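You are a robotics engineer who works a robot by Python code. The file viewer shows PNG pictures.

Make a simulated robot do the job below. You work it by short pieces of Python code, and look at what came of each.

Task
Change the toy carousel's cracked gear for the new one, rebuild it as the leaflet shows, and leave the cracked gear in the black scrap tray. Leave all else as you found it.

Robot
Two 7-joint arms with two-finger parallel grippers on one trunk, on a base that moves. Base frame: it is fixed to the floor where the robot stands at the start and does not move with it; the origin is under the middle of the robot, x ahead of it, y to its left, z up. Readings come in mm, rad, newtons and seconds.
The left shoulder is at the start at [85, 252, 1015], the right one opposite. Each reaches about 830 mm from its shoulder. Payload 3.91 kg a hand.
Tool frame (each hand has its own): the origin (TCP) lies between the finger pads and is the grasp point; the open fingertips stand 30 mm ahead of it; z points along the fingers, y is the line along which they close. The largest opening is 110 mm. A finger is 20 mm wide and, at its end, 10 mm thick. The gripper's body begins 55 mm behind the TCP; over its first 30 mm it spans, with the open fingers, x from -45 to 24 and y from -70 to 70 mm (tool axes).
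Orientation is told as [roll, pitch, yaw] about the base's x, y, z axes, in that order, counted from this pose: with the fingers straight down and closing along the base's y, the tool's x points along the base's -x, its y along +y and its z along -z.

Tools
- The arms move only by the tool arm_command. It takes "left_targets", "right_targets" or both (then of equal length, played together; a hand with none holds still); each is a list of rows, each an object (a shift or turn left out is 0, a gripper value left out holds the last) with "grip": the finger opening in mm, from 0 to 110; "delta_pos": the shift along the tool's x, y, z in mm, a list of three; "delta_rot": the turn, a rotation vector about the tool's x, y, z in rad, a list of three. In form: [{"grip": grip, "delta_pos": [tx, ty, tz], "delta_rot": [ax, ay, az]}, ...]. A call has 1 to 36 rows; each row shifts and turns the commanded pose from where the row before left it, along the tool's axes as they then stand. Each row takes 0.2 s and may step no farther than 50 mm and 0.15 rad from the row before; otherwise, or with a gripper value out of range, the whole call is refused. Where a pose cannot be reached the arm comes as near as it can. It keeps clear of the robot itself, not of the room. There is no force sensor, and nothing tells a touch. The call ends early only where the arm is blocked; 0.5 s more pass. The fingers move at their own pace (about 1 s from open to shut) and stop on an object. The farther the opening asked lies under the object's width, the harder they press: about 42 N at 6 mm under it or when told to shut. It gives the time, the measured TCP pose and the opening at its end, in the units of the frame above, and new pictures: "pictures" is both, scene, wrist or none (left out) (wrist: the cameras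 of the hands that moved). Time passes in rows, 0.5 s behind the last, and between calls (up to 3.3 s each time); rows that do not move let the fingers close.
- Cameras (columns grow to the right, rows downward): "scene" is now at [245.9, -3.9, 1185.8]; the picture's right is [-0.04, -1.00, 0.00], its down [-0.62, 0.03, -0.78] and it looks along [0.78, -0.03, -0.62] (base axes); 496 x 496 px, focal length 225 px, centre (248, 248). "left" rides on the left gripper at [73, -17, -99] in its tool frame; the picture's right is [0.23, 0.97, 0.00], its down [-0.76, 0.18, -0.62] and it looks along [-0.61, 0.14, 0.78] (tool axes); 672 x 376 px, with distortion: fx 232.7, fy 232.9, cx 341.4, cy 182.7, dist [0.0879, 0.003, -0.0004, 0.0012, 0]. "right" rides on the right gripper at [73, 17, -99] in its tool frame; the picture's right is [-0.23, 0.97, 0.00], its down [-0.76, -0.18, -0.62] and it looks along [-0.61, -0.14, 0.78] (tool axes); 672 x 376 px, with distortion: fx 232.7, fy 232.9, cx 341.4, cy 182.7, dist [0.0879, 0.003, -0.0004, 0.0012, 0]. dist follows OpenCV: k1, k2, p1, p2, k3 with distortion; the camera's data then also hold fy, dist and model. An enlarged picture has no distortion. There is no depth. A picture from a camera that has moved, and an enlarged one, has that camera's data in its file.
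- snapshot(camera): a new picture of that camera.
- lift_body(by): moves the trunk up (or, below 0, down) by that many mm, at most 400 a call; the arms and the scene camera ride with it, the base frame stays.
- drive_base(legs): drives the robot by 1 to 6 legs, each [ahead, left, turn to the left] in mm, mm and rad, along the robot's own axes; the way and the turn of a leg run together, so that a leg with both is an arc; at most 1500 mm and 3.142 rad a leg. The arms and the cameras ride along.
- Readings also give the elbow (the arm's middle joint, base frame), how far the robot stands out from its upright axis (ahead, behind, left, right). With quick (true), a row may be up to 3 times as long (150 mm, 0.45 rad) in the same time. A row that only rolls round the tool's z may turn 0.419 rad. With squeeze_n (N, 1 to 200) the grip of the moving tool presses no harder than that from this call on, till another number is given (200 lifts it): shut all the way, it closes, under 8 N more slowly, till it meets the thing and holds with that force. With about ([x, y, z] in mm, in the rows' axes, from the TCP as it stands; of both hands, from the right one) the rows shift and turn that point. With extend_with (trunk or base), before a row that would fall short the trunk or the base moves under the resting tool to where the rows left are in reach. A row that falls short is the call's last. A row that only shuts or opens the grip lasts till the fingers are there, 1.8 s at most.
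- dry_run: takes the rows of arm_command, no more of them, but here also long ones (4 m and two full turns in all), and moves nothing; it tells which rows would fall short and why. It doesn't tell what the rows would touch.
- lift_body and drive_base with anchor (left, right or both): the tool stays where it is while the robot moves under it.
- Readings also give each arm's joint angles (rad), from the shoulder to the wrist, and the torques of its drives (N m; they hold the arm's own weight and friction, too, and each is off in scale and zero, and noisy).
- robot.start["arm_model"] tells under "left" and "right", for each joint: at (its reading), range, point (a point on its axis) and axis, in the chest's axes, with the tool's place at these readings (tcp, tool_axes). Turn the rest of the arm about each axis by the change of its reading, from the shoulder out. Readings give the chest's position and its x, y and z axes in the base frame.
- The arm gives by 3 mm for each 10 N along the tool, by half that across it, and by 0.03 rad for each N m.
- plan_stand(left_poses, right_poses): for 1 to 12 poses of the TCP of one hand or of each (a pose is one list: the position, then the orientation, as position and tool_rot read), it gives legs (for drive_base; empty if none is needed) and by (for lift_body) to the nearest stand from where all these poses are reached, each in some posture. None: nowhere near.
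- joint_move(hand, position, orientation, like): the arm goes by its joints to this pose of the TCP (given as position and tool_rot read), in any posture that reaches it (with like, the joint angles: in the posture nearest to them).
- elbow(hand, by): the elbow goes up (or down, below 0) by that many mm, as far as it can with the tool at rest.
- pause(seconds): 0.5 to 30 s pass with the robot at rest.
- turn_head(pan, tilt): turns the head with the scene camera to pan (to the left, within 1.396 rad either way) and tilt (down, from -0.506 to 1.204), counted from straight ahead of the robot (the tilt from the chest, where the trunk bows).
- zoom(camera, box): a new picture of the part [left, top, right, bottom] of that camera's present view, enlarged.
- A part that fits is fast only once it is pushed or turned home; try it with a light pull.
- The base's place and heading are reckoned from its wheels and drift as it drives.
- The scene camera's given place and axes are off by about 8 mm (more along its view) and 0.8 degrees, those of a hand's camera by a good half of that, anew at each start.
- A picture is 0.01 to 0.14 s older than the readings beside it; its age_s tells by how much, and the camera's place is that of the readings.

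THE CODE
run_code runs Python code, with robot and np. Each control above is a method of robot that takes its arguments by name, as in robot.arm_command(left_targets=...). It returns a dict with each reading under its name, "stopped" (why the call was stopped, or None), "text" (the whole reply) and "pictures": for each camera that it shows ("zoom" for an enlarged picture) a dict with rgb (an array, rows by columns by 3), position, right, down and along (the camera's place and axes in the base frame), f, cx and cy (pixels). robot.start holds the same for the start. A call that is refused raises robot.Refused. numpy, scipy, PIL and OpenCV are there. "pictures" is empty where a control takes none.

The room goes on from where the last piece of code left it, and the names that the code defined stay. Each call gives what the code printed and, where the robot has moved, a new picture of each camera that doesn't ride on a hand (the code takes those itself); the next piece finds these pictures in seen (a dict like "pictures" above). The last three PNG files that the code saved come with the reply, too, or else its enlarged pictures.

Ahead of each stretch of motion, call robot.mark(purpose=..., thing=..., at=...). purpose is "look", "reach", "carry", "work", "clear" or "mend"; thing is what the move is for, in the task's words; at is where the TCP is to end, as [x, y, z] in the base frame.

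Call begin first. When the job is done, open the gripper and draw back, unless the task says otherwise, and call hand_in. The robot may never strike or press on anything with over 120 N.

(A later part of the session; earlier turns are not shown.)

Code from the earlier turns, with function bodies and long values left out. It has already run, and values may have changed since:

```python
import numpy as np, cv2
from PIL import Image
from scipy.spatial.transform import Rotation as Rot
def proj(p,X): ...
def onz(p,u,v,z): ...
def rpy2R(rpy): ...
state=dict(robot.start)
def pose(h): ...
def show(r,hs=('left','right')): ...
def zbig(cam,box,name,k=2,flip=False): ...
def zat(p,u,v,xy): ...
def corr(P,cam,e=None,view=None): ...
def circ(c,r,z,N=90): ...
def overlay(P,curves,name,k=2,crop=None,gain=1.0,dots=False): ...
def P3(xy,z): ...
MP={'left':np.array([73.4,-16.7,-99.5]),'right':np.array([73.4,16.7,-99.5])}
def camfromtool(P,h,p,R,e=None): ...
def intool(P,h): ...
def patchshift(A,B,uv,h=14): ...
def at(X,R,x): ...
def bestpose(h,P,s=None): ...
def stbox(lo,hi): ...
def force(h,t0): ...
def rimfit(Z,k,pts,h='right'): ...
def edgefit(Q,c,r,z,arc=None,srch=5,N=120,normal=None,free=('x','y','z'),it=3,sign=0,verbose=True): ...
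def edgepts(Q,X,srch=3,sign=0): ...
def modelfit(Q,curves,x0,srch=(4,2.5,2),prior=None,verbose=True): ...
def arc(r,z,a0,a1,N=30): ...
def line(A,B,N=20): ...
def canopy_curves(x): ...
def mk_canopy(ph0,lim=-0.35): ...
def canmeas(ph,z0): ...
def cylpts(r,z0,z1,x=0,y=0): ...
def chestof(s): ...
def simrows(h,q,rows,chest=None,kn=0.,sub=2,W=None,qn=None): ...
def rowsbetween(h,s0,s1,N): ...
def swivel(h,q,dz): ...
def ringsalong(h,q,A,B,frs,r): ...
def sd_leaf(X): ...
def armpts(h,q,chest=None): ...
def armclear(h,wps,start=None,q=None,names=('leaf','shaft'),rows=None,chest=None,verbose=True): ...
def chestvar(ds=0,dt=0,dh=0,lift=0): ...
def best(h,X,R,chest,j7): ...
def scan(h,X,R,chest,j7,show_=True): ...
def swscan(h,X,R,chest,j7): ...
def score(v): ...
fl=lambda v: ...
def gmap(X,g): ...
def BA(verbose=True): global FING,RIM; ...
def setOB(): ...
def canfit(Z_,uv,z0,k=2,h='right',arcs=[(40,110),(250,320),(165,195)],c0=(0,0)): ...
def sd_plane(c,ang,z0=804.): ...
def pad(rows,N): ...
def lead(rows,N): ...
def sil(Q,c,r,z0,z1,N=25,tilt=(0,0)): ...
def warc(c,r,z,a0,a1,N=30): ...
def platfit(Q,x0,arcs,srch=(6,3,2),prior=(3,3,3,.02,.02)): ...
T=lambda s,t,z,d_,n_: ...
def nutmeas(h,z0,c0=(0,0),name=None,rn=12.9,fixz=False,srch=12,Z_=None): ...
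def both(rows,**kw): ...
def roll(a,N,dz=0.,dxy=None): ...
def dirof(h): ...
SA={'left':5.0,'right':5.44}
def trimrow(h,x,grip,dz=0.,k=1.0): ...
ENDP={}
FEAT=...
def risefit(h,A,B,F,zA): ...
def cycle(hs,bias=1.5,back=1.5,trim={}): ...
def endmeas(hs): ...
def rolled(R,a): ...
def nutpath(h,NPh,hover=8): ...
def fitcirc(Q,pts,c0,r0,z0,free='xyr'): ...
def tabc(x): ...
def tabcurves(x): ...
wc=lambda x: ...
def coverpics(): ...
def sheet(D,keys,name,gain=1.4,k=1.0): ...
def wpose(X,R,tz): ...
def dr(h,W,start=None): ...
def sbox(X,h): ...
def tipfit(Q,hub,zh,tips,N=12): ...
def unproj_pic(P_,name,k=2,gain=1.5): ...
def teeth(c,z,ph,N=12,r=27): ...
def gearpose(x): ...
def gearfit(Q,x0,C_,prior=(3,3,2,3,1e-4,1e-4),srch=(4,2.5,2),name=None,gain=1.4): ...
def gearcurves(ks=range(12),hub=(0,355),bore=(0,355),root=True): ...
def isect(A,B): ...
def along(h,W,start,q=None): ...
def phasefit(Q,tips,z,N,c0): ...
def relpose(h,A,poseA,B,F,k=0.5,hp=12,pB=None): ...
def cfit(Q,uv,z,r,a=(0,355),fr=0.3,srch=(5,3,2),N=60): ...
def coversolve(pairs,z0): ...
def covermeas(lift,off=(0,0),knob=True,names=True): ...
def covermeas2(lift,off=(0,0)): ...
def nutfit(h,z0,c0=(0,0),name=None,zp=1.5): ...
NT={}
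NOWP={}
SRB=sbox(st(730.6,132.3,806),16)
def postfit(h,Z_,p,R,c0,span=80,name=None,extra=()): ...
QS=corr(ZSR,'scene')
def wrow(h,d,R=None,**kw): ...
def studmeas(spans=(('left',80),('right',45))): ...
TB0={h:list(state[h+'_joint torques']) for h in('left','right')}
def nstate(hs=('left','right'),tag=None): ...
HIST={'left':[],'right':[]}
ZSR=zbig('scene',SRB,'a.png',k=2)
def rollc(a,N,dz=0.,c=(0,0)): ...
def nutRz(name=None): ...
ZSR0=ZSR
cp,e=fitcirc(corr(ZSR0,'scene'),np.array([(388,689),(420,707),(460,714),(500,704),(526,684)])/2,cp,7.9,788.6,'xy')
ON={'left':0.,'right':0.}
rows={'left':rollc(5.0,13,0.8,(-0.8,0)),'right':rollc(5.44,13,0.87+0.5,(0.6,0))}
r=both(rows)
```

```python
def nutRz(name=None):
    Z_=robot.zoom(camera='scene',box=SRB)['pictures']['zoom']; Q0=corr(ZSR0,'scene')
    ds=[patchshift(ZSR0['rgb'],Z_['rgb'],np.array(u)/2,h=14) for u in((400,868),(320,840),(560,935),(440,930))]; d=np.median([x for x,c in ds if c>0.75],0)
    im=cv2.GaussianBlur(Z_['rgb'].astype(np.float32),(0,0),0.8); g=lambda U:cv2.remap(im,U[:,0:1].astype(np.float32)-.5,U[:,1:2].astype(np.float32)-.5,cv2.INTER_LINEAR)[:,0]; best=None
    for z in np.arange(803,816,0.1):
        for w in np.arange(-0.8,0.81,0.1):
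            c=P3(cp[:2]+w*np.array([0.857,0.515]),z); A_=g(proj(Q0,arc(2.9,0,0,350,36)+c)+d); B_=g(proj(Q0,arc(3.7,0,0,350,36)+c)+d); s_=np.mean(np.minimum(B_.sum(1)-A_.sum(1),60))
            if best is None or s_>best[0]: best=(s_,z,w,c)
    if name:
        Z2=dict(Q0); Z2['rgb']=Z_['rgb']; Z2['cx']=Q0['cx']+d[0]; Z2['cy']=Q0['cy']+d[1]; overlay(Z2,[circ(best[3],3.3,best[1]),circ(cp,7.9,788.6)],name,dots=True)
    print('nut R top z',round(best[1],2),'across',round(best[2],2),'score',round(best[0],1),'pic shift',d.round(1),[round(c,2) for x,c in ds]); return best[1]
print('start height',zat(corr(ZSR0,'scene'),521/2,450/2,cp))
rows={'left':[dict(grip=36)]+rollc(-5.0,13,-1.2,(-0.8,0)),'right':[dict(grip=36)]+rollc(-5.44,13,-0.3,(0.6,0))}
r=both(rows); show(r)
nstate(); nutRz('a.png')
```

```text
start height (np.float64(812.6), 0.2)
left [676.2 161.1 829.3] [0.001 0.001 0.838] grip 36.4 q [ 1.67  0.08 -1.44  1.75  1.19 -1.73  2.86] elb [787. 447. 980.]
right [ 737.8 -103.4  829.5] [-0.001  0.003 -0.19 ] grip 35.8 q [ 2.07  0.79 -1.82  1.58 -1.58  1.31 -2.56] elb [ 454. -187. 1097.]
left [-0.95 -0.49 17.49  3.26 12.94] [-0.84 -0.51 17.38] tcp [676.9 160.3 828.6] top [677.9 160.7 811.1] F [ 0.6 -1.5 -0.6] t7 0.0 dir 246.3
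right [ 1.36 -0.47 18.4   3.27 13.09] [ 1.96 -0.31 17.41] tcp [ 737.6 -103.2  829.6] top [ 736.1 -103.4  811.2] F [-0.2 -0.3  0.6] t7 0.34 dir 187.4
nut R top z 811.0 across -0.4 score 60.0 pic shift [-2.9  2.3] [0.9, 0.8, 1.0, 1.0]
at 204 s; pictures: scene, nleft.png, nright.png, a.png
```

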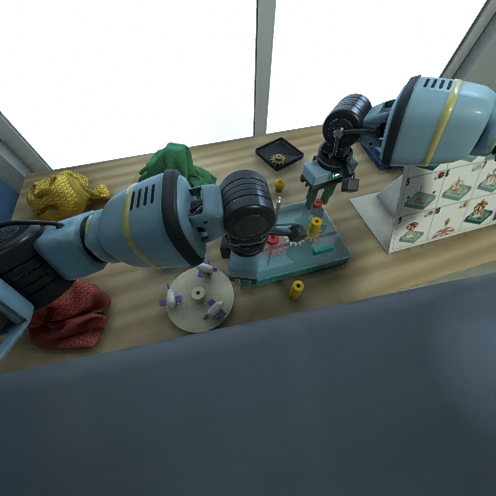

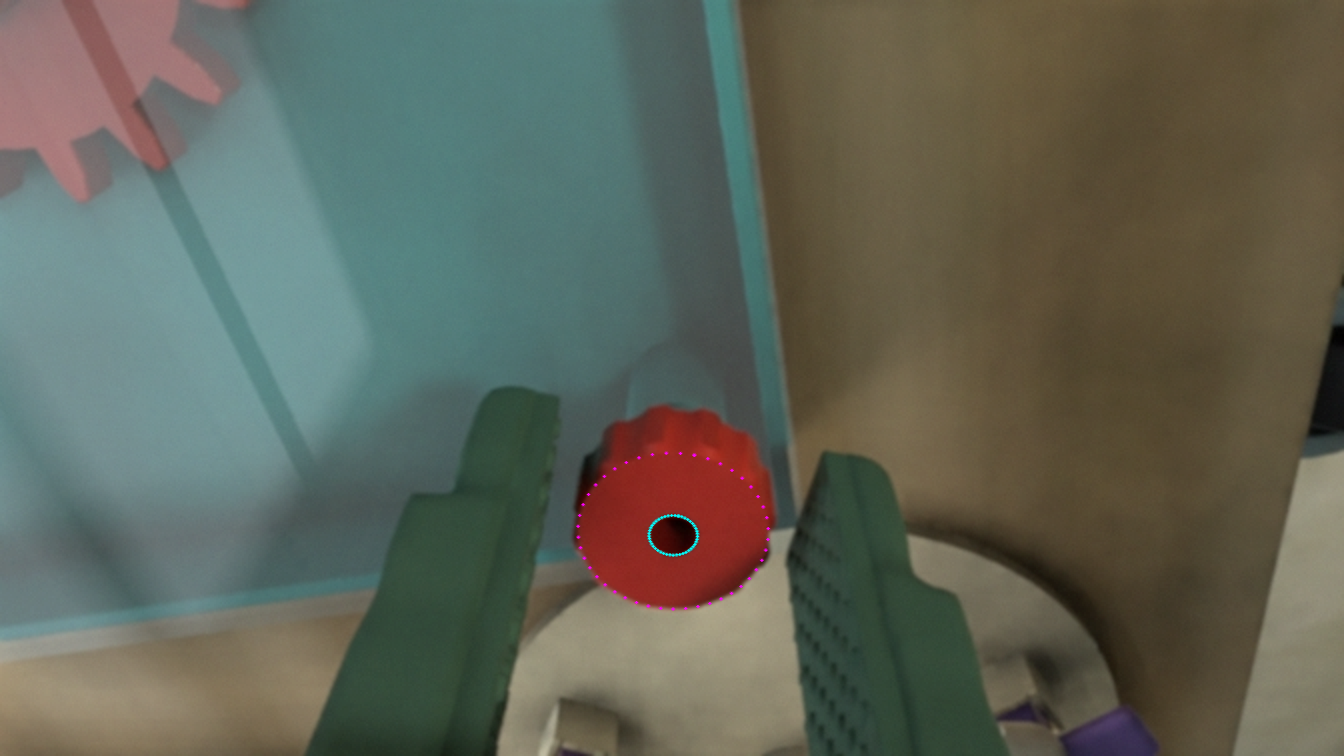

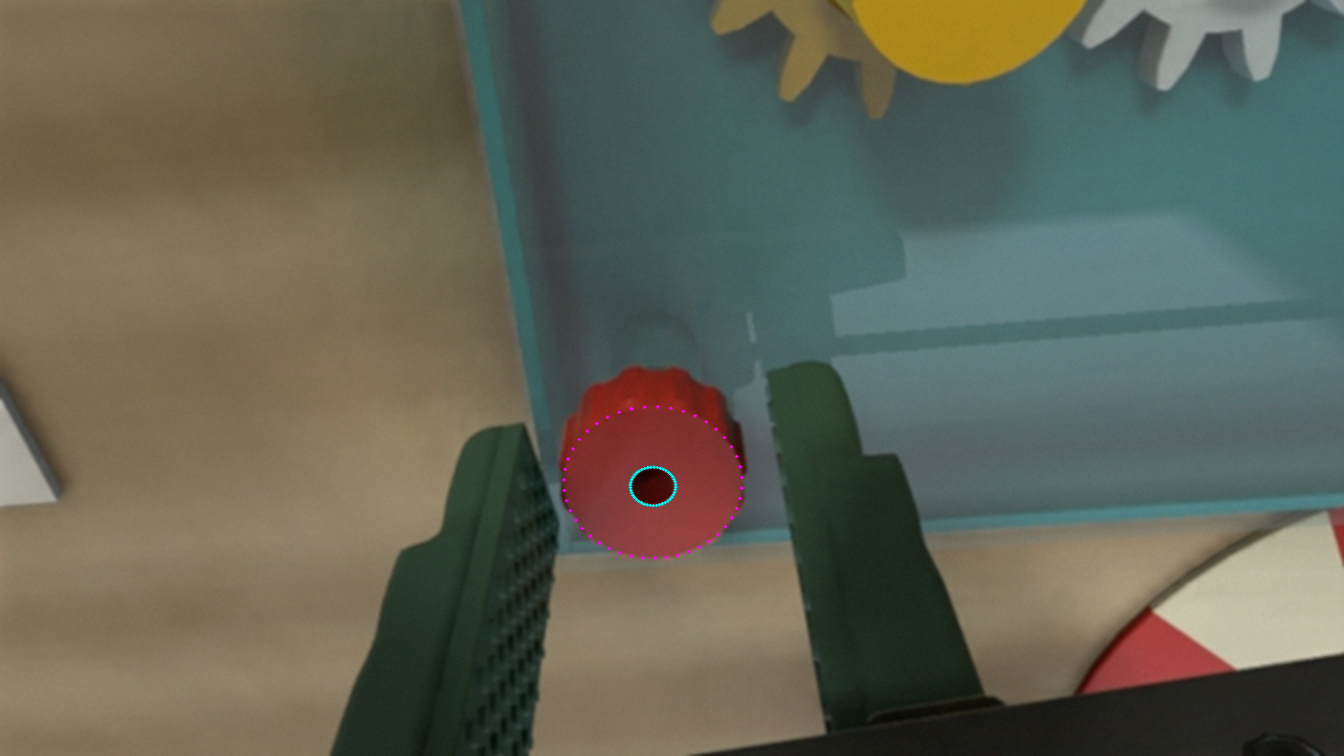

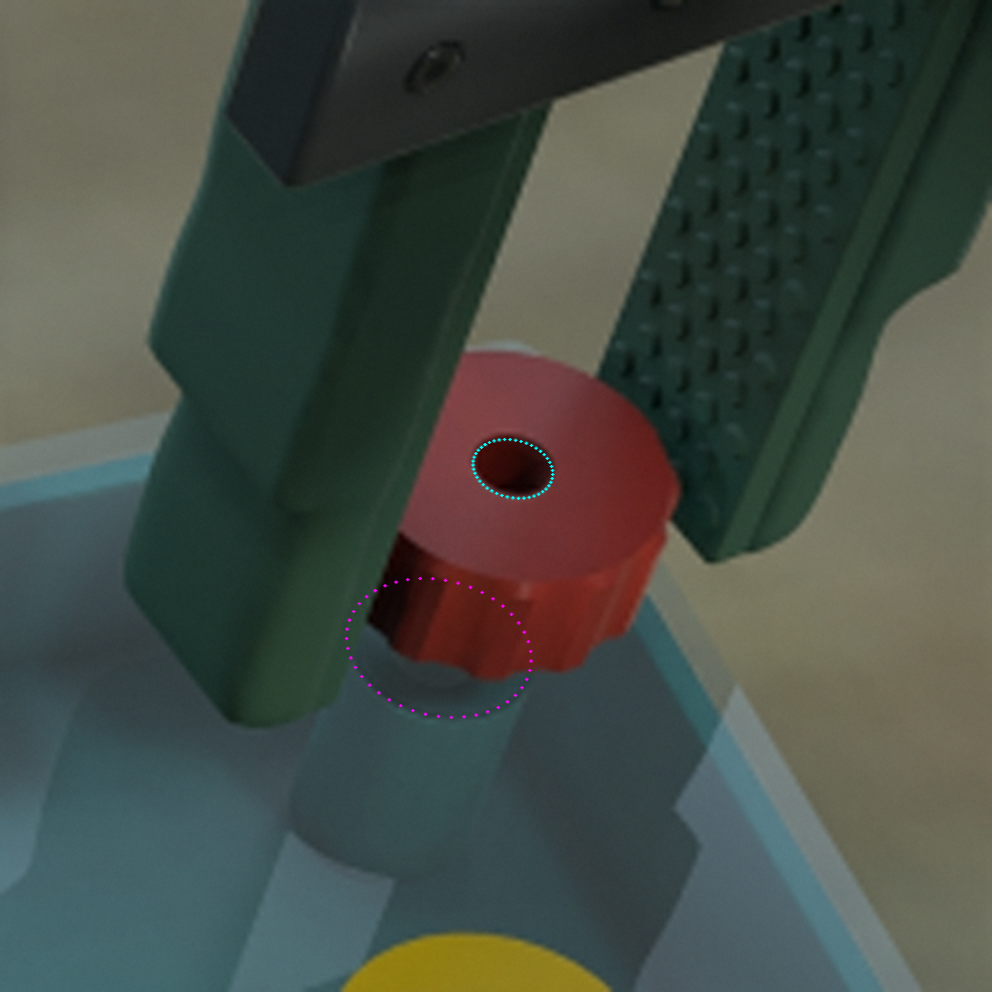

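```python
def nutRz(name=None):
    Z_=robot.zoom(camera='scene',box=SRB)['pictures']['zoom']; Q0=corr(ZSR0,'scene')
    ds=[patchshift(ZSR0['rgb'],Z_['rgb'],np.array(u)/2,h=14) for u in((400,868),(560,935),(440,930))]; d=np.median([x for x,c in ds if c>0.75],0)
    Z2=dict(Q0); Z2['rgb']=Z_['rgb']; Z2['cx']=Q0['cx']+d[0]; Z2['cy']=Q0['cy']+d[1]
    im=cv2.GaussianBlur(Z_['rgb'].astype(np.float32),(0,0),0.8); g=lambda U:cv2.remap(im,U[:,0:1].astype(np.float32)-.5,U[:,1:2].astype(np.float32)-.5,cv2.INTER_LINEAR)[:,0]; best=None
    for z in np.arange(803,816,0.1):
        for w in np.arange(-0.8,0.81,0.1):
            c=P3(cp[:2]+w*np.array([0.857,0.515]),z); A_=g(proj(Z2,arc(3.05,0,0,350,36)+c)); B_=g(proj(Z2,arc(3.5,0,0,350,36)+c)); s_=np.mean(B_.sum(1)-A_.sum(1))
            if best is None or s_>best[0]: best=(s_,z,w,c)
    if name: overlay(Z2,[circ(best[3],3.3,best[1]),circ(cp,7.9,788.6)],name,dots=True)
    print('nut R top z',round(best[1],2),'across',round(best[2],2),'score',round(best[0],1),'pic shift',d.round(1),[round(c,2) for x,c in ds]); return best[1]
nutRz()
rows={'left':[dict(delta_pos=[-0.9,-0.5,0]),dict(grip=0)]+rollc(5.0,13,0.8)+[dict(grip=36)]+rollc(-5.0,13),'right':[dict(delta_pos=[1.6,-0.4,0]),dict(grip=0)]+rollc(5.44,13,0.87)+[dict(grip=36)]+rollc(-5.44,13)}
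r=both(rows); show(r)
for h in ON: ON[h]+=SA[h]
nstate(); nutRz('a.png')
```

```text
nut R top z 811.6 across -0.4 score 94.3 pic shift [-3.8  2.9] [0.91, 1.0, 1.0]
left [677.3 161.5 828.2] [ 0.    -0.003  0.839] grip 36.1 q [ 1.67  0.08 -1.43  1.75  1.18 -1.74  2.87] elb [785. 445. 980.]
right [ 736.8 -104.6  828.8] [ 0.     0.    -0.189] grip 35.8 q [ 2.05  0.8  -1.8   1.59 -1.59  1.32 -2.56] elb [ 452. -191. 1095.]
left [-1.02 -0.91 17.49  3.26 12.89] [-1.12 -0.89 17.68] tcp [677.5 161.6 827.4] top [678.9 161.8 809.9] F [ 0.4 -1.7 -0.9] t7 -0.01 dir 246.4
right [-0.21  0.83 18.4   3.28 13.14] [ 0.77  1.06 16.85] tcp [ 736.6 -104.3  828.2] top [ 736.9 -103.5  809.8] F [-0.4 -0.9 -0.2] t7 0.33 dir 187.5
nut R top z 811.0 across -0.2 score 102.0 pic shift [-1.7  2. ] [0, 1.0, 1.0]
at 211 s; pictures: scene, nleft.png, nright.png, a.png
```

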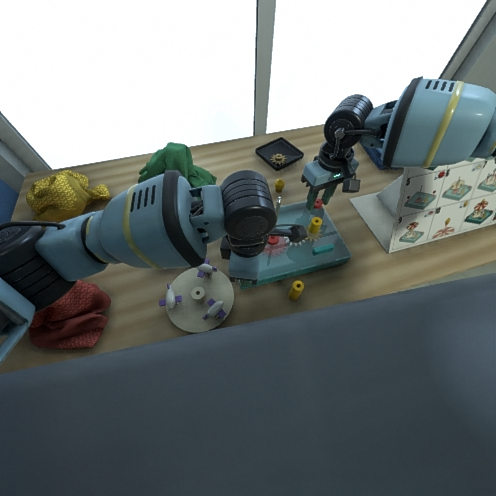

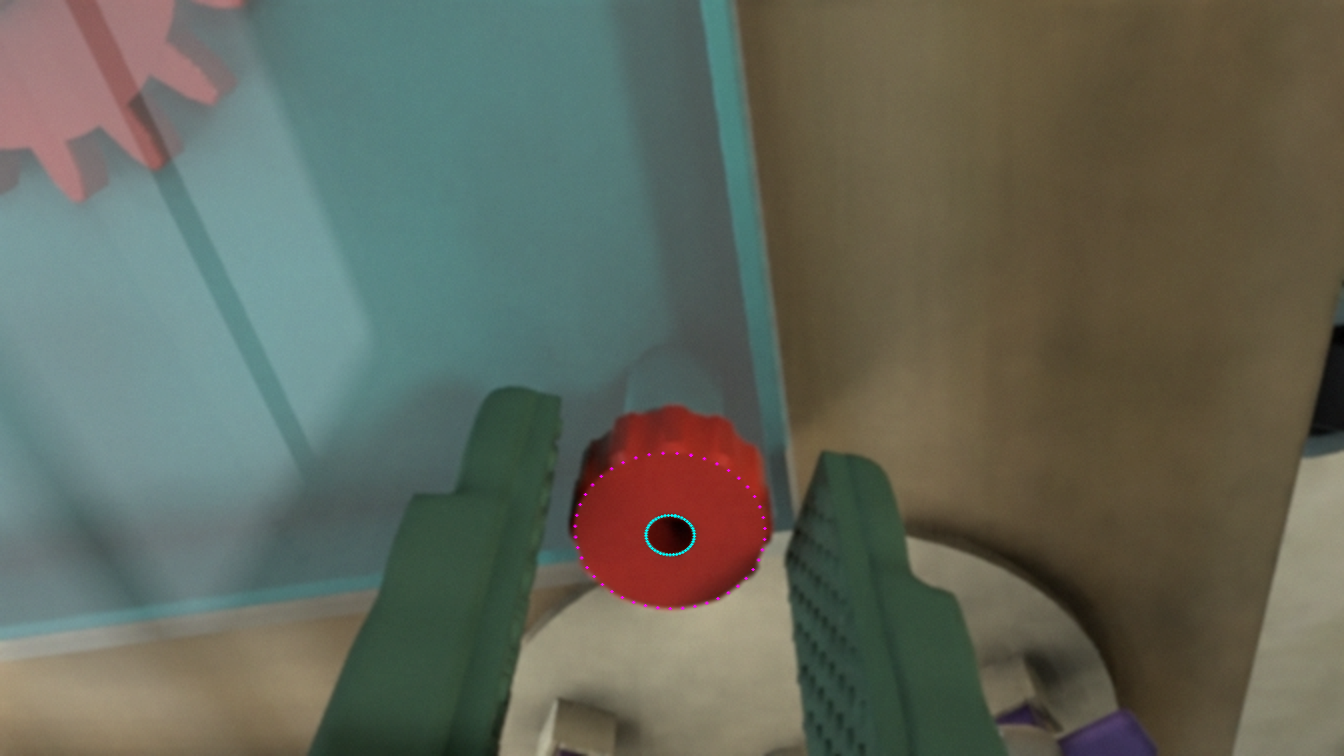

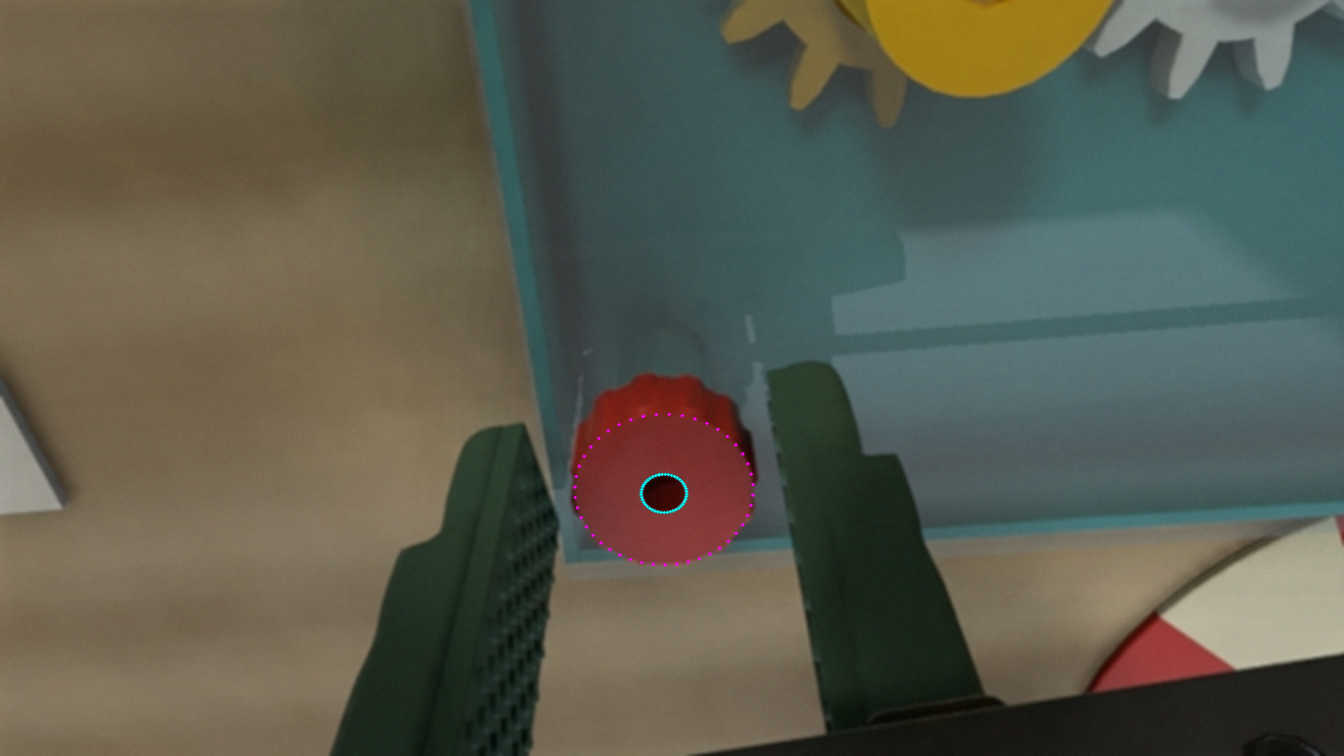

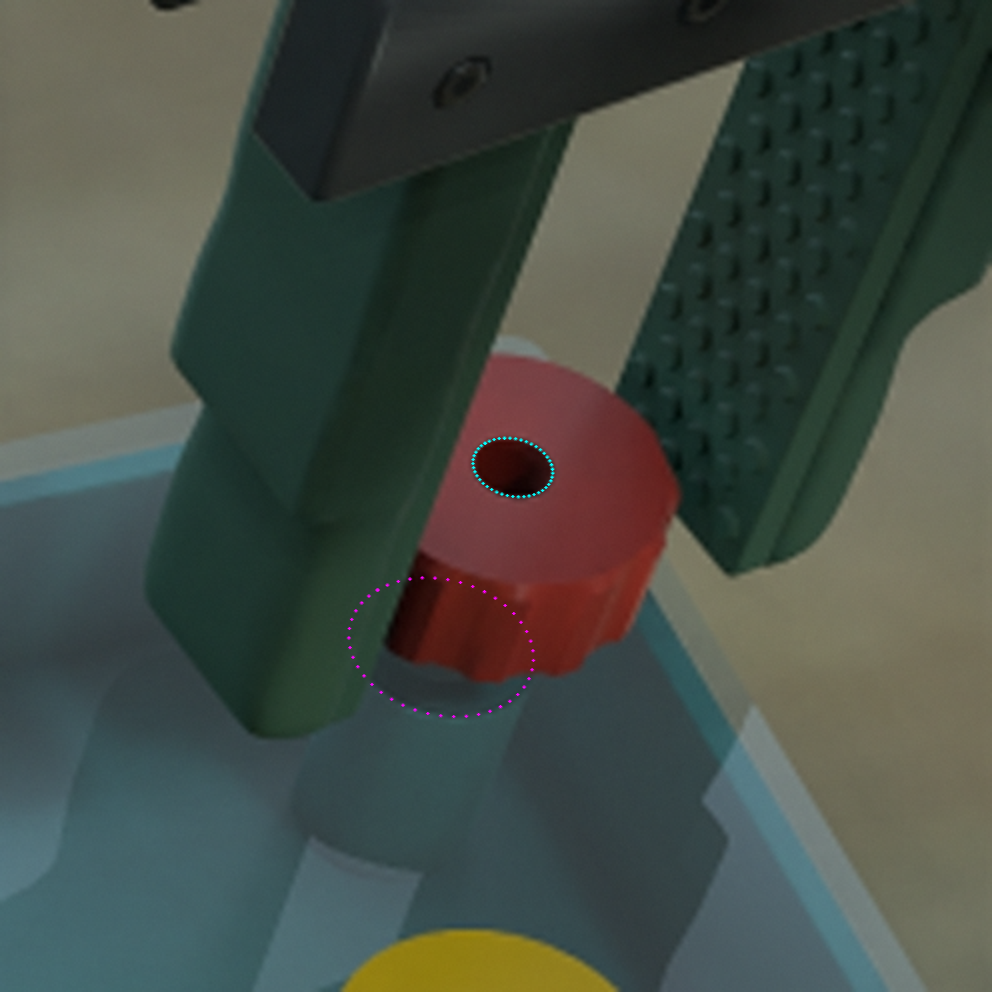

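```python
def stroke(trim,ang=None,hs=('left','right')):
    ang=SA if ang is None else ang
    rows={h:([dict(delta_pos=[float(trim[h][0]),float(trim[h][1]),0.])] if trim else [])+[dict(grip=0)] for h in hs}
    N=int(np.ceil(max(ang[h] for h in hs)/0.4185))
    for h in hs: rows[h]+=rollc(ang[h],N,ang[h]/6.283); ON[h]+=ang[h]
    r=both(rows); show(r); nstate(hs); print({h:round(v/6.283,2) for h,v in ON.items()})
def wind(ang=None,hs=('left','right'),dz=0.):
    ang=SA if ang is None else ang; N=int(np.ceil(max(ang[h] for h in hs)/0.4185))
    r=both({h:[dict(grip=36)]+rollc(-ang[h],N,dz) for h in hs}); show(r); nstate(hs)
robot.mark(purpose='work',thing='red nuts',at=[678.,161.,827.])
stroke({'left':(-0.9,-0.8),'right':(0.3,0.8)})
```

```text
left [676.9 161.6 827.3] [ 0.    -0.005  2.112] grip 27.0 q [ 1.99  0.07 -1.75  1.75  1.45 -1.4  -2.06] elb [ 807.  436. 1074.]
right [ 736.5 -104.1  827.5] [0.    0.003 0.648] grip 25.2 q [ 2.05  0.8  -1.79  1.59 -1.6   1.33  2.88] elb [ 452. -190. 1091.]
left [-0.13  0.19 17.49  3.31 12.92] [ 0.    0.17 17.35] tcp [677.4 161.4 826.7] top [677.1 161.5 809.2] F [ 6.  -4.7 -2.1] t7 -0.04 dir 319.3
right [-0.86 -0.21 18.4   3.29 13.11] [-0.14 -0.05 17.24] tcp [ 736.6 -103.9  827.4] top [ 737.4 -103.6  809. ] F [0.4 1.7 1.1] t7 0.32 dir 235.4
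{'left': 2.39, 'right': 2.6}
at 215 s; pictures: scene, nleft.png, nright.png
```

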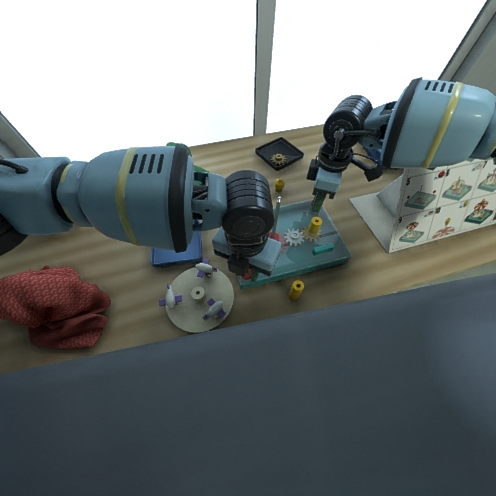

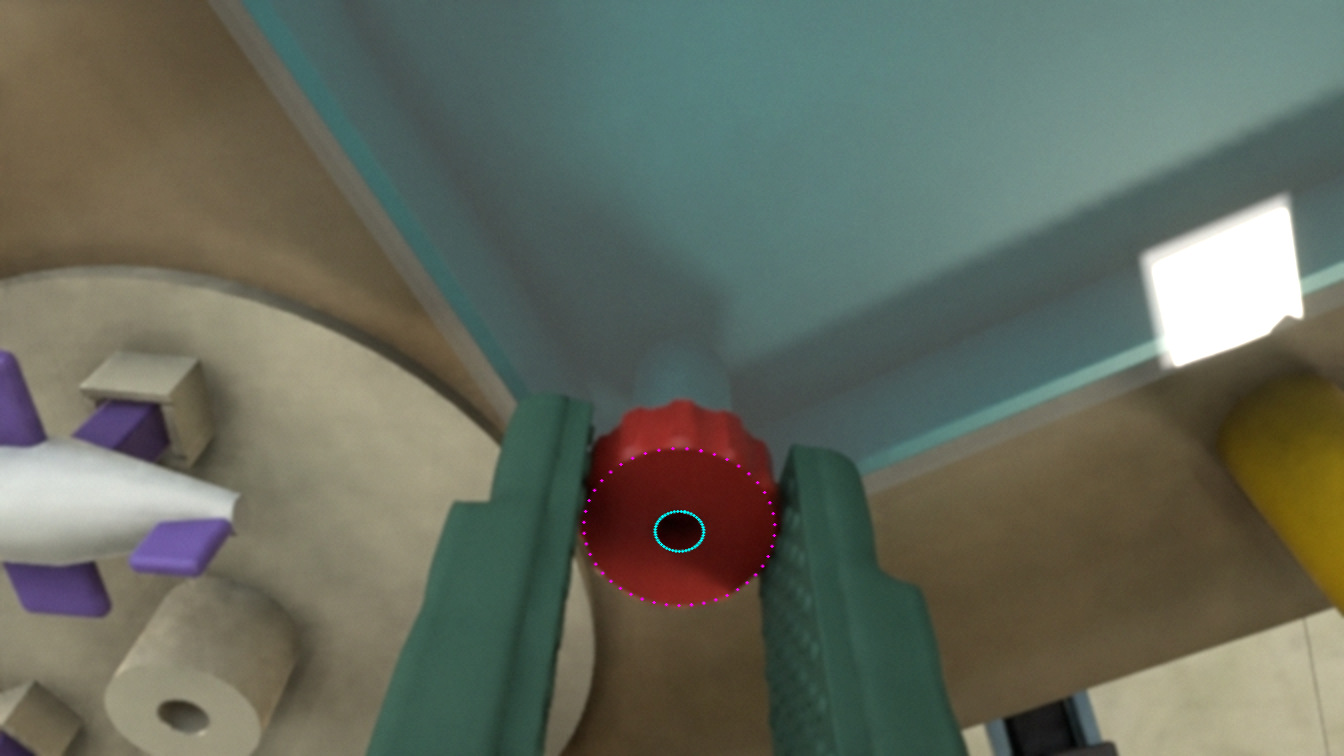

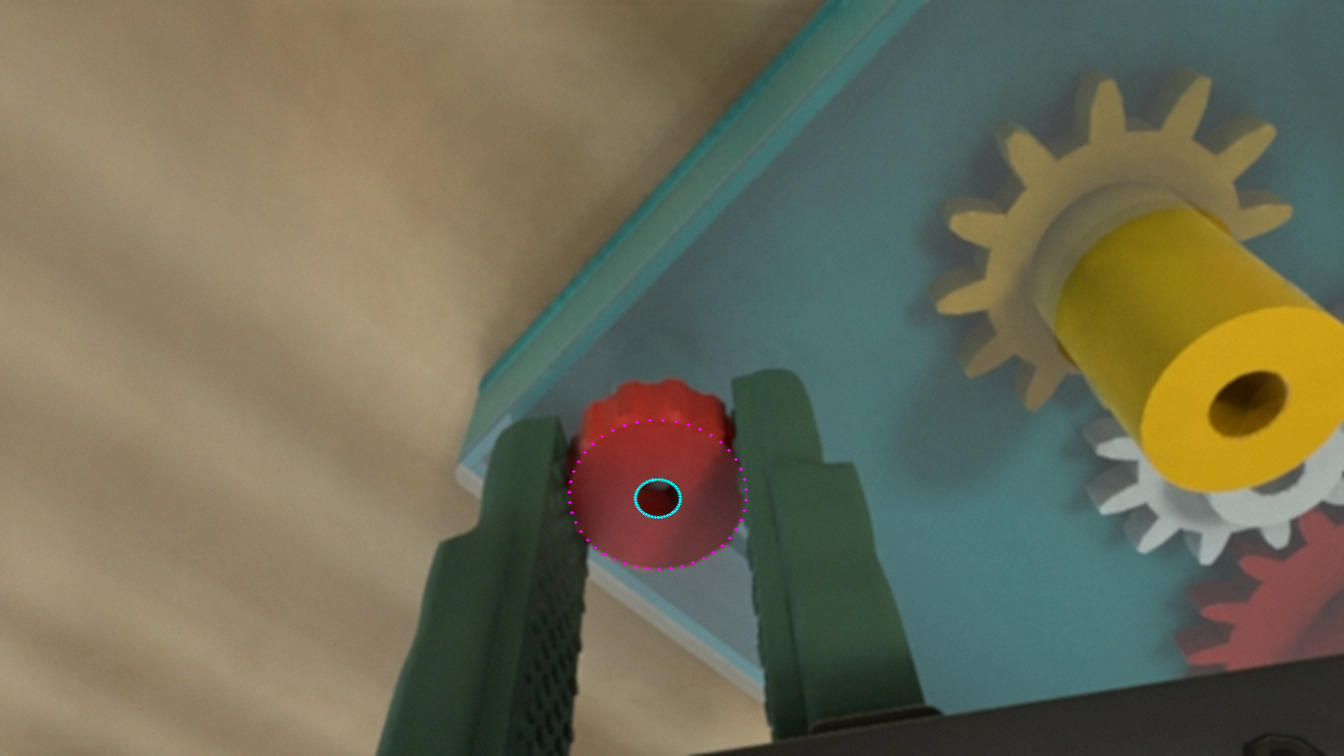

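```python
def cyc_on(ang=None,back=None,hs=('left','right'),trim={}):
    ang=SA if ang is None else ang; back=SA if back is None else back
    Nb=int(np.ceil(max(back[h] for h in hs)/0.4185)); N=int(np.ceil(max(ang[h] for h in hs)/0.4185)); rows={}
    for h in hs:
        rows[h]=[dict(grip=36)]+rollc(-back[h],Nb)+[dict(grip=0)]+rollc(ang[h],N,ang[h]/6.283); ON[h]+=ang[h]
    r=both(rows); show(r); nstate(hs); print({h:round(v/6.283,2) for h,v in ON.items()})
cyc_on()
for h in('left','right'): zbig(h,[300,105,385,165],f'h{h}.png',k=1.5)
```

```text
left [677.7 161.7 826.3] [-0.001 -0.002  2.117] grip 25.3 q [ 1.98  0.07 -1.75  1.75  1.44 -1.4  -2.06] elb [ 808.  435. 1072.]
right [ 734.3 -104.2  826.2] [-0.001  0.     0.647] grip 25.2 q [ 2.02  0.8  -1.77  1.59 -1.61  1.33  2.88] elb [ 449. -186. 1087.]
left [-0.51  0.21 17.49  3.31 12.97] [-0.15  0.15 17.01] tcp [677.4 161.2 826.1] top [676.9 161.5 808.6] F [ 7.9 -5.9 -4. ] t7 -0.01 dir 319.6
right [-1.03 -0.26 18.4   3.35 13.19] [-0.03 -0.02 16.77] tcp [ 734.9 -103.6  826.7] top [ 735.9 -103.2  808.3] F [-1.7  0.6 -2.5] t7 0.37 dir 235.4
{'left': 3.18, 'right': 3.46}
at 222 s; pictures: scene, nright.png, hleft.png, hright.png
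```

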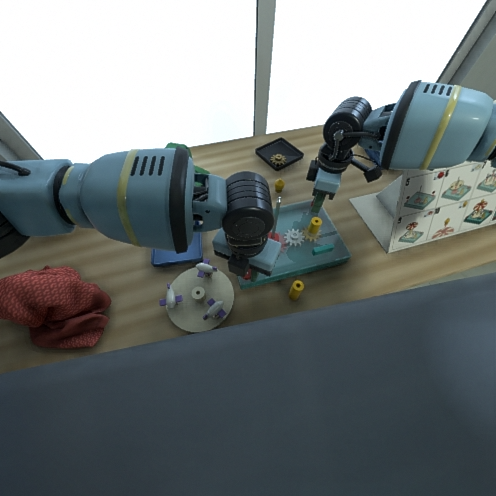

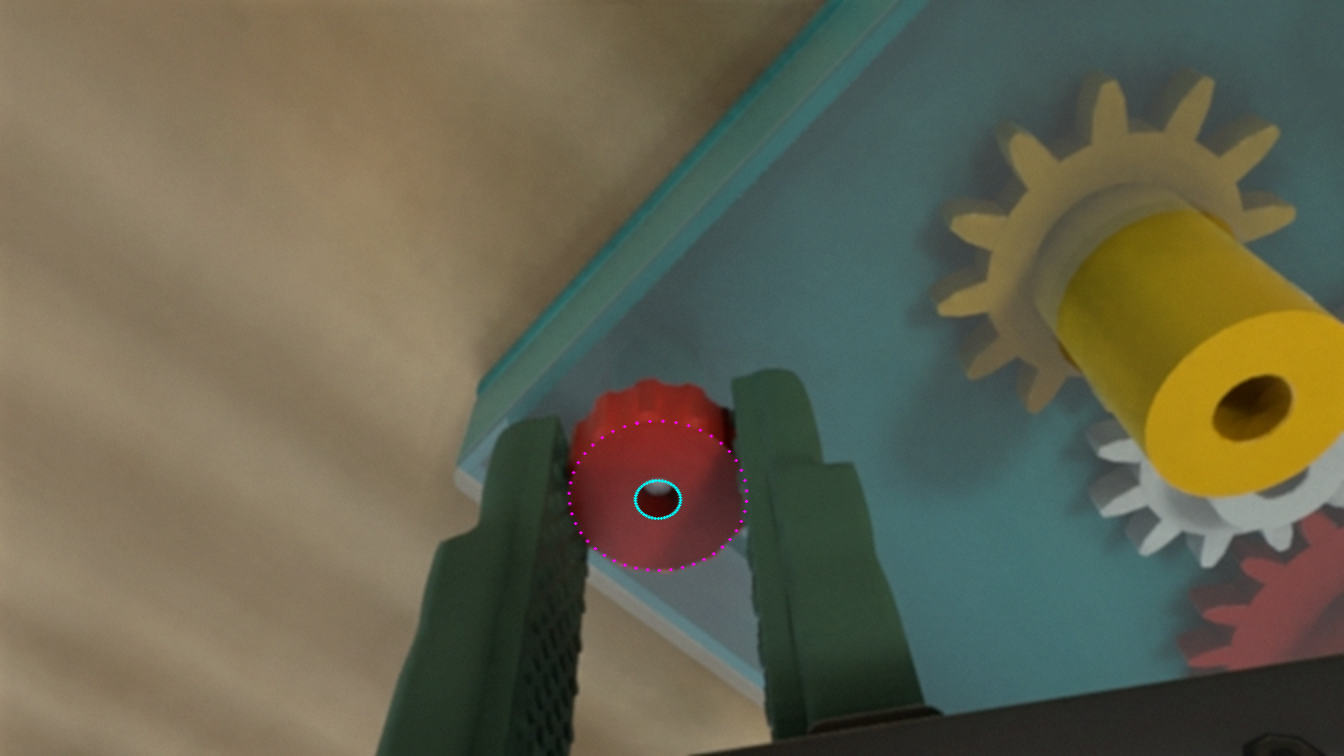

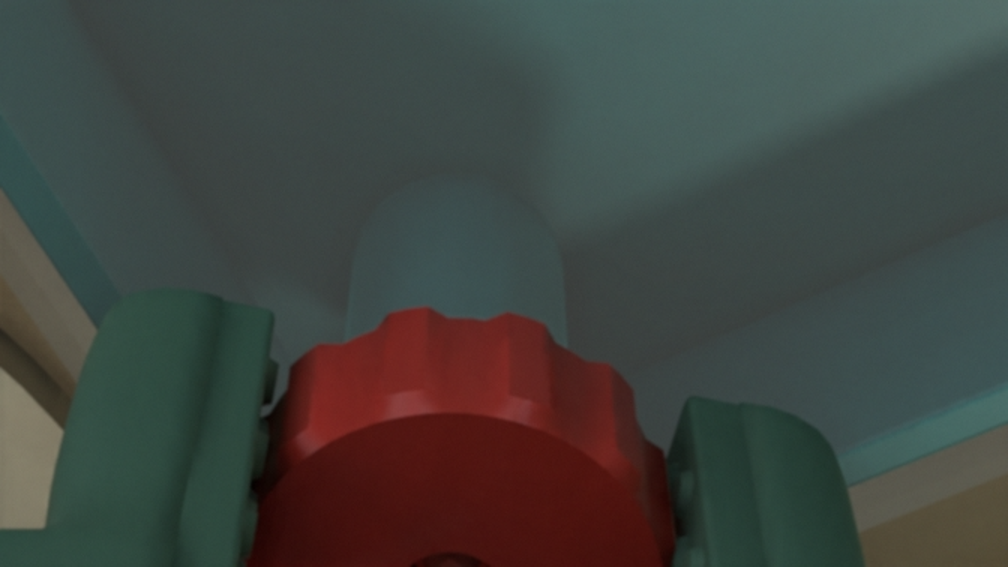

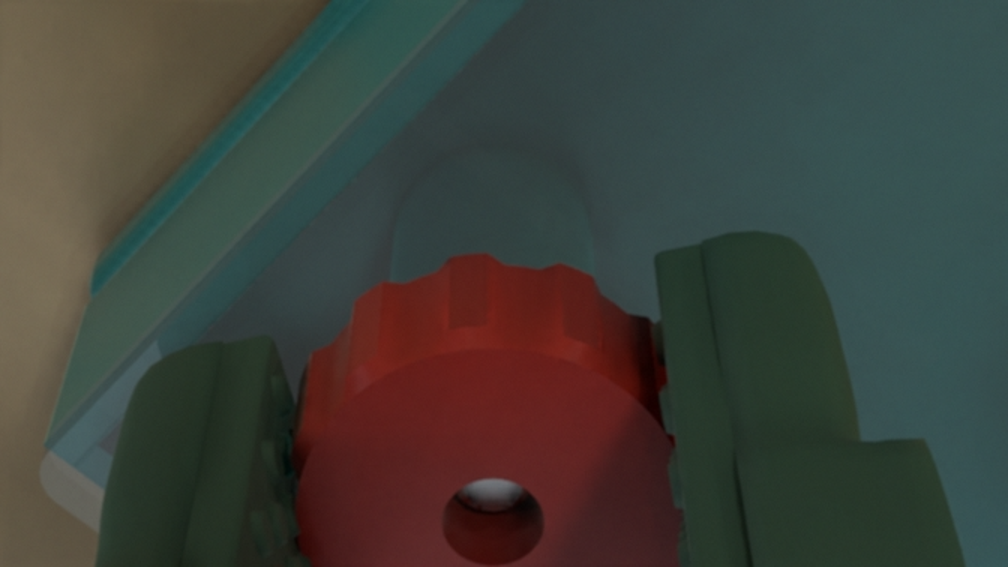

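```python
def depth(h,name=None):
    Z_=robot.zoom(camera=h,box={'left':[312,132,364,184],'right':[316,122,368,174]}[h])['pictures']['zoom']; Q=intool(Z_,h); y=HIST[h][-1]['y']
    c=modelfit(Q,lambda x:[arc(x[2],y[2],0,355,60)+[x[0],x[1],0]],[y[0],y[1],3.3],srch=(5,3),prior=[1,1,.3],verbose=False)
    im=cv2.GaussianBlur(Z_['rgb'].astype(np.float32),(0,0),0.8); xs=np.arange(-3,3.01,0.05)
    U=proj(Q,np.c_[c[0]+xs,np.full(len(xs),c[1])+(c[1]-MP[h][1])*0,np.full(len(xs),y[2])]); prof=cv2.remap(im,U[:,0:1].astype(np.float32)-.5,U[:,1:2].astype(np.float32)-.5,cv2.INTER_LINEAR)[:,0]
    overlay(Q,[circ(c,c[2],y[2])]+[arc(2,y[2]+d,120,240,24)+[c[0],c[1],0] for d in(3,4,5,6)],name,dots=True,gain=3.0 if h=='left' else 1.8,k=2,crop=(430,230,930,630))
    return c
for h in('left','right'): depth(h,f'd{h}.png')
```

```text
at 222 s; pictures: dleft.png, dright.png
```

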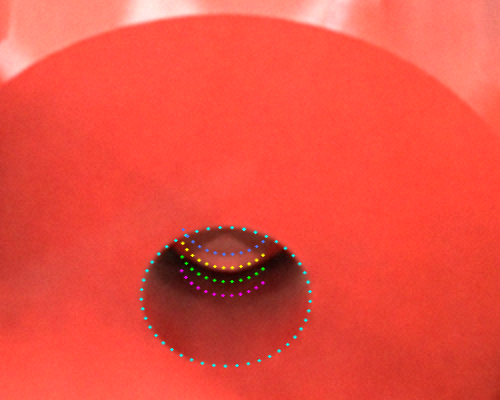

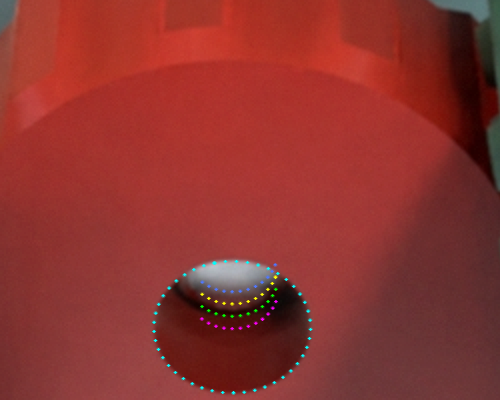

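```python
def more(ang,grip=False):
    hs=tuple(ang); N=int(np.ceil(max(ang.values())/0.4185)); rows={}
    for h in hs: rows[h]=([dict(grip=0)] if grip else [])+rollc(ang[h],N,ang[h]/6.283*0.7); ON[h]+=ang[h]
    r=both(rows); show(r); nstate(hs); print({h:round(v/6.283,2) for h,v in ON.items()})
def ribs(hs=('left','right')):
    ims=[]
    for h in hs: ims.append(robot.zoom(camera=h,box={'left':[295,120,385,190],'right':[298,110,388,180]}[h])['pictures']['zoom']['rgb'])
    RIB.append(np.hstack(ims) if len(ims)==2 else np.hstack([ims[0],ims[0]*0])); Image.fromarray(np.clip(np.vstack(RIB[-3:])*1.7,0,255).astype(np.uint8)).save('ribs.png')
RIB=[]
wind(); nutRz('a.png')
r=both({h:[dict(grip=0)] for h in ON}); ribs(); print(state['left_grip_width'],state['right_grip_width'],state['left_joint torques'][6],state['right_joint torques'][6])
more({'left':1.67,'right':1.67}); ribs()
```

```text
left [679.2 159.3 824.3] [0.001 0.    0.837] grip 35.9 q [ 1.68  0.08 -1.46  1.74  1.19 -1.71  2.86] elb [791. 450. 982.]
right [ 735.2 -103.7  825.8] [-0.001  0.002 -0.193] grip 36.2 q [ 2.05  0.79 -1.81  1.59 -1.6   1.31 -2.56] elb [ 452. -190. 1096.]
left [-1.82  1.59 17.49  3.32 13.2 ] [-0.31  1.26 15.35] tcp [678.7 159.3 824.4] top [678.7 161.7 806.9] F [0.4 0.6 0.1] t7 -0.01 dir 246.3
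right [-1.78 -0.61 18.4   3.37 13.39] [ 0.22 -0.14 15.19] tcp [ 735.1 -103.2  825.5] top [ 736.7 -104.2  807.1] F [ 0.3 -1.1  0.4] t7 0.23 dir 187.2
nut R top z 809.2 across -0.3 score 102.7 pic shift [-3.4  3. ] [0, 1.0, 1.0]
26.9 25.4 0.07 0.3
left [677.5 160.5 825.9] [ 0.002 -0.002 -0.834] grip 26.9 q [ 1.82  0.09 -1.6   1.75  1.31 -1.57  1.24] elb [ 801.  444. 1022.]
right [ 735.4 -103.8  825.6] [-0.003 -0.001 -1.861] grip 25.7 q [ 2.05  0.79 -1.82  1.58 -1.59  1.31 -0.89] elb [ 453. -187. 1093.]
left [-2.06  0.41 17.49  3.29 13.24] [-0.15  0.04 14.84] tcp [677.6 160.2 825. ] top [679.3 159.  807.5] F [ 3.8 -2.6 -0.5] t7 0.06 dir 150.5
right [-1.91 -0.45 18.4   3.33 13.17] [-0.42 -0.12 16.12] tcp [ 736.1 -104.3  825.3] top [ 735.1 -106.   806.9] F [-0.1 -0.9 -0.3] t7 0.37 dir 91.7
{'left': 3.45, 'right': 3.73}
at 228 s; pictures: scene, nleft.png, nright.png, ribs.png
```

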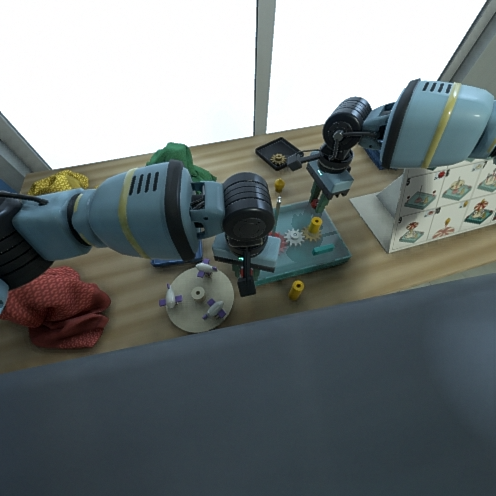

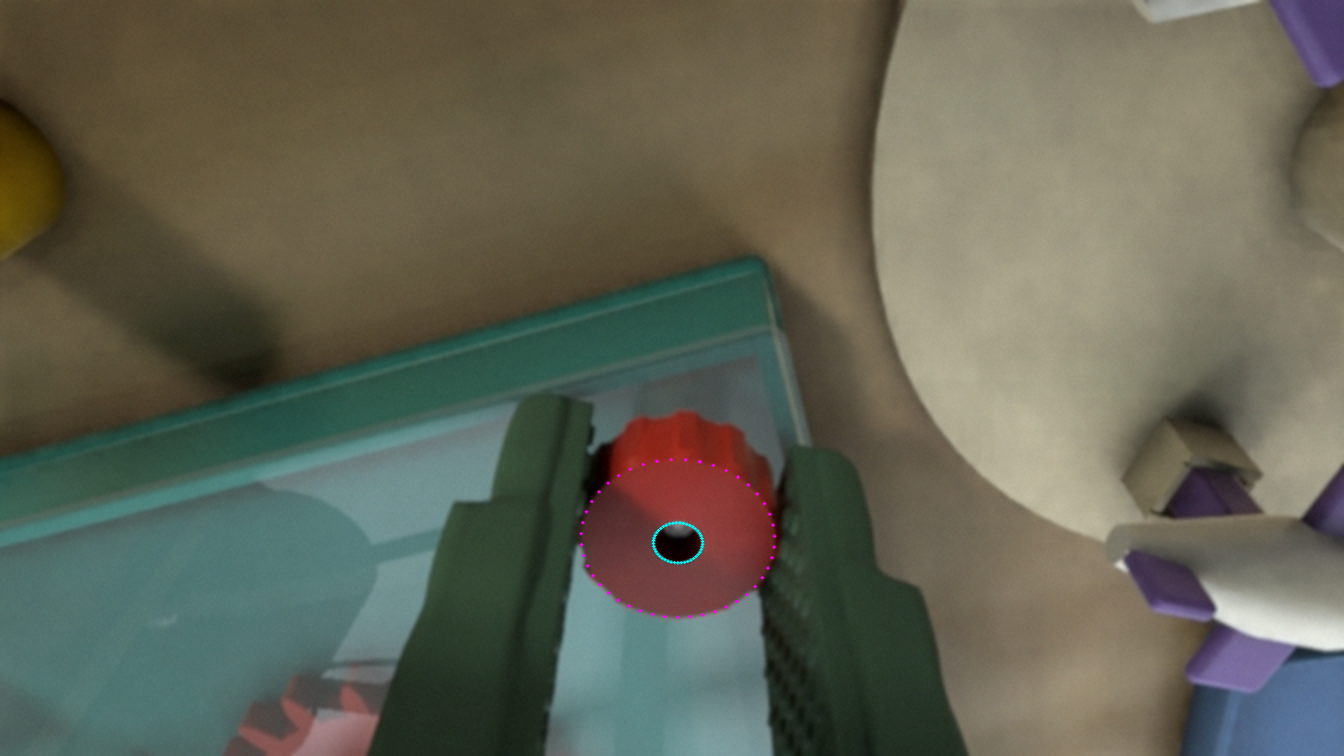

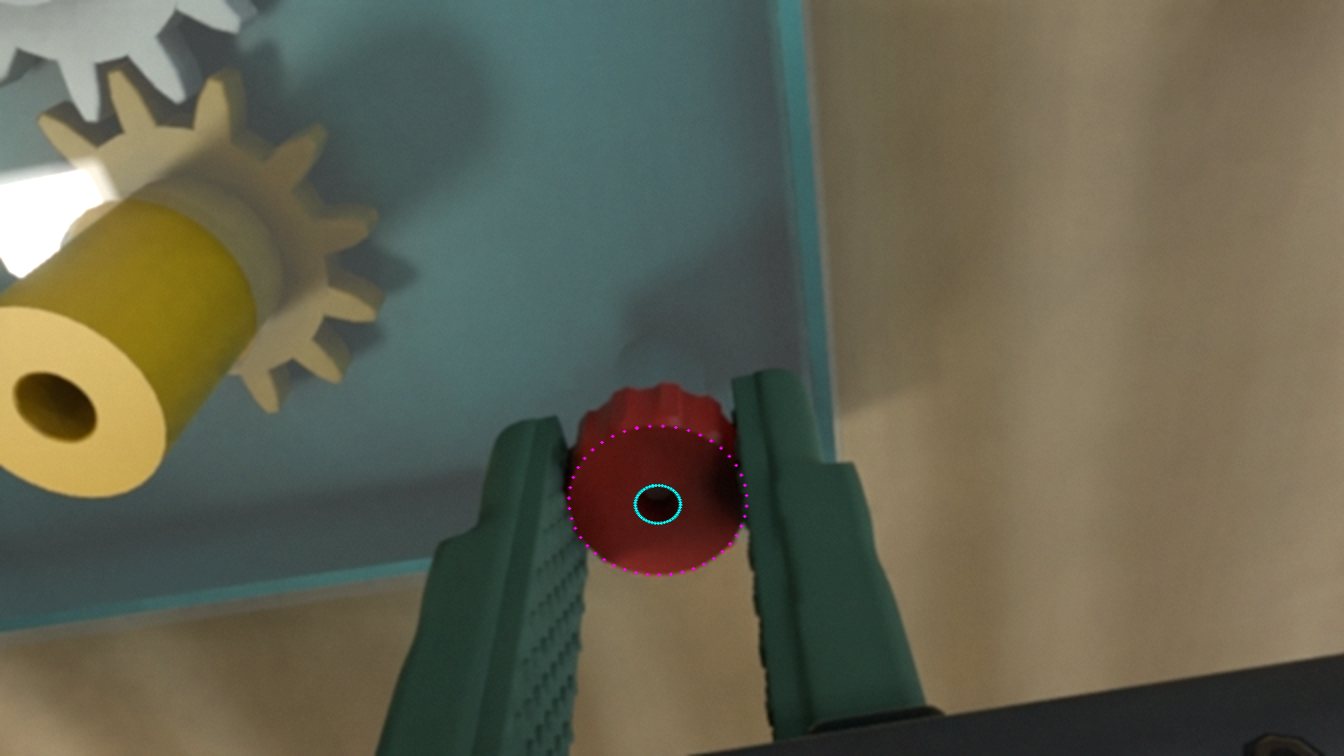

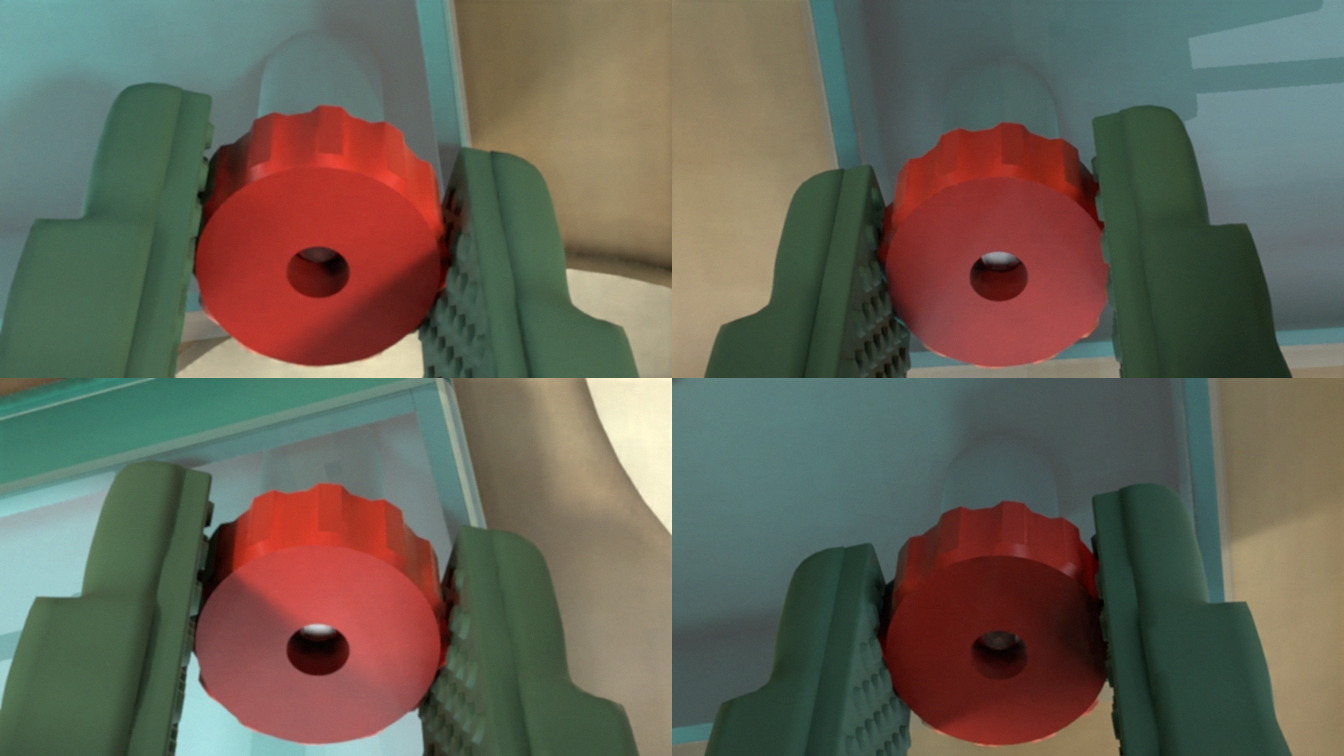

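```python
more({'left':1.67,'right':1.67}); ribs(); print(state['left_grip_width'],state['right_grip_width'])
```

```text
left [677.9 160.3 825.7] [-0.002  0.001 -2.501] grip 26.8 q [ 1.92  0.08 -1.7   1.75  1.39 -1.46 -0.4 ] elb [ 807.  438. 1055.]
right [ 735.3 -104.1  825.3] [0.    0.004 2.746] grip 25.6 q [ 2.05  0.8  -1.81  1.59 -1.6   1.31  0.79] elb [ 451. -190. 1094.]
left [-2.03  0.37 17.49  3.31 13.38] [ 0.09 -0.06 14.42] tcp [678.4 160.7 825. ] top [677.  159.2 807.5] F [ 6.1 -5.3  0.2] t7 -0.01 dir 55.0
right [-1.8  -0.41 18.4   3.38 13.41] [ 0.11  0.04 15.32] tcp [ 735.4 -104.2  824.9] top [ 734.  -103.2  806.5] F [-2.2  1.   2.8] t7 0.36 dir 355.6
{'left': 3.71, 'right': 3.99}
26.8 25.6
at 230 s; pictures: scene, nleft.png, nright.png, ribs.png
```

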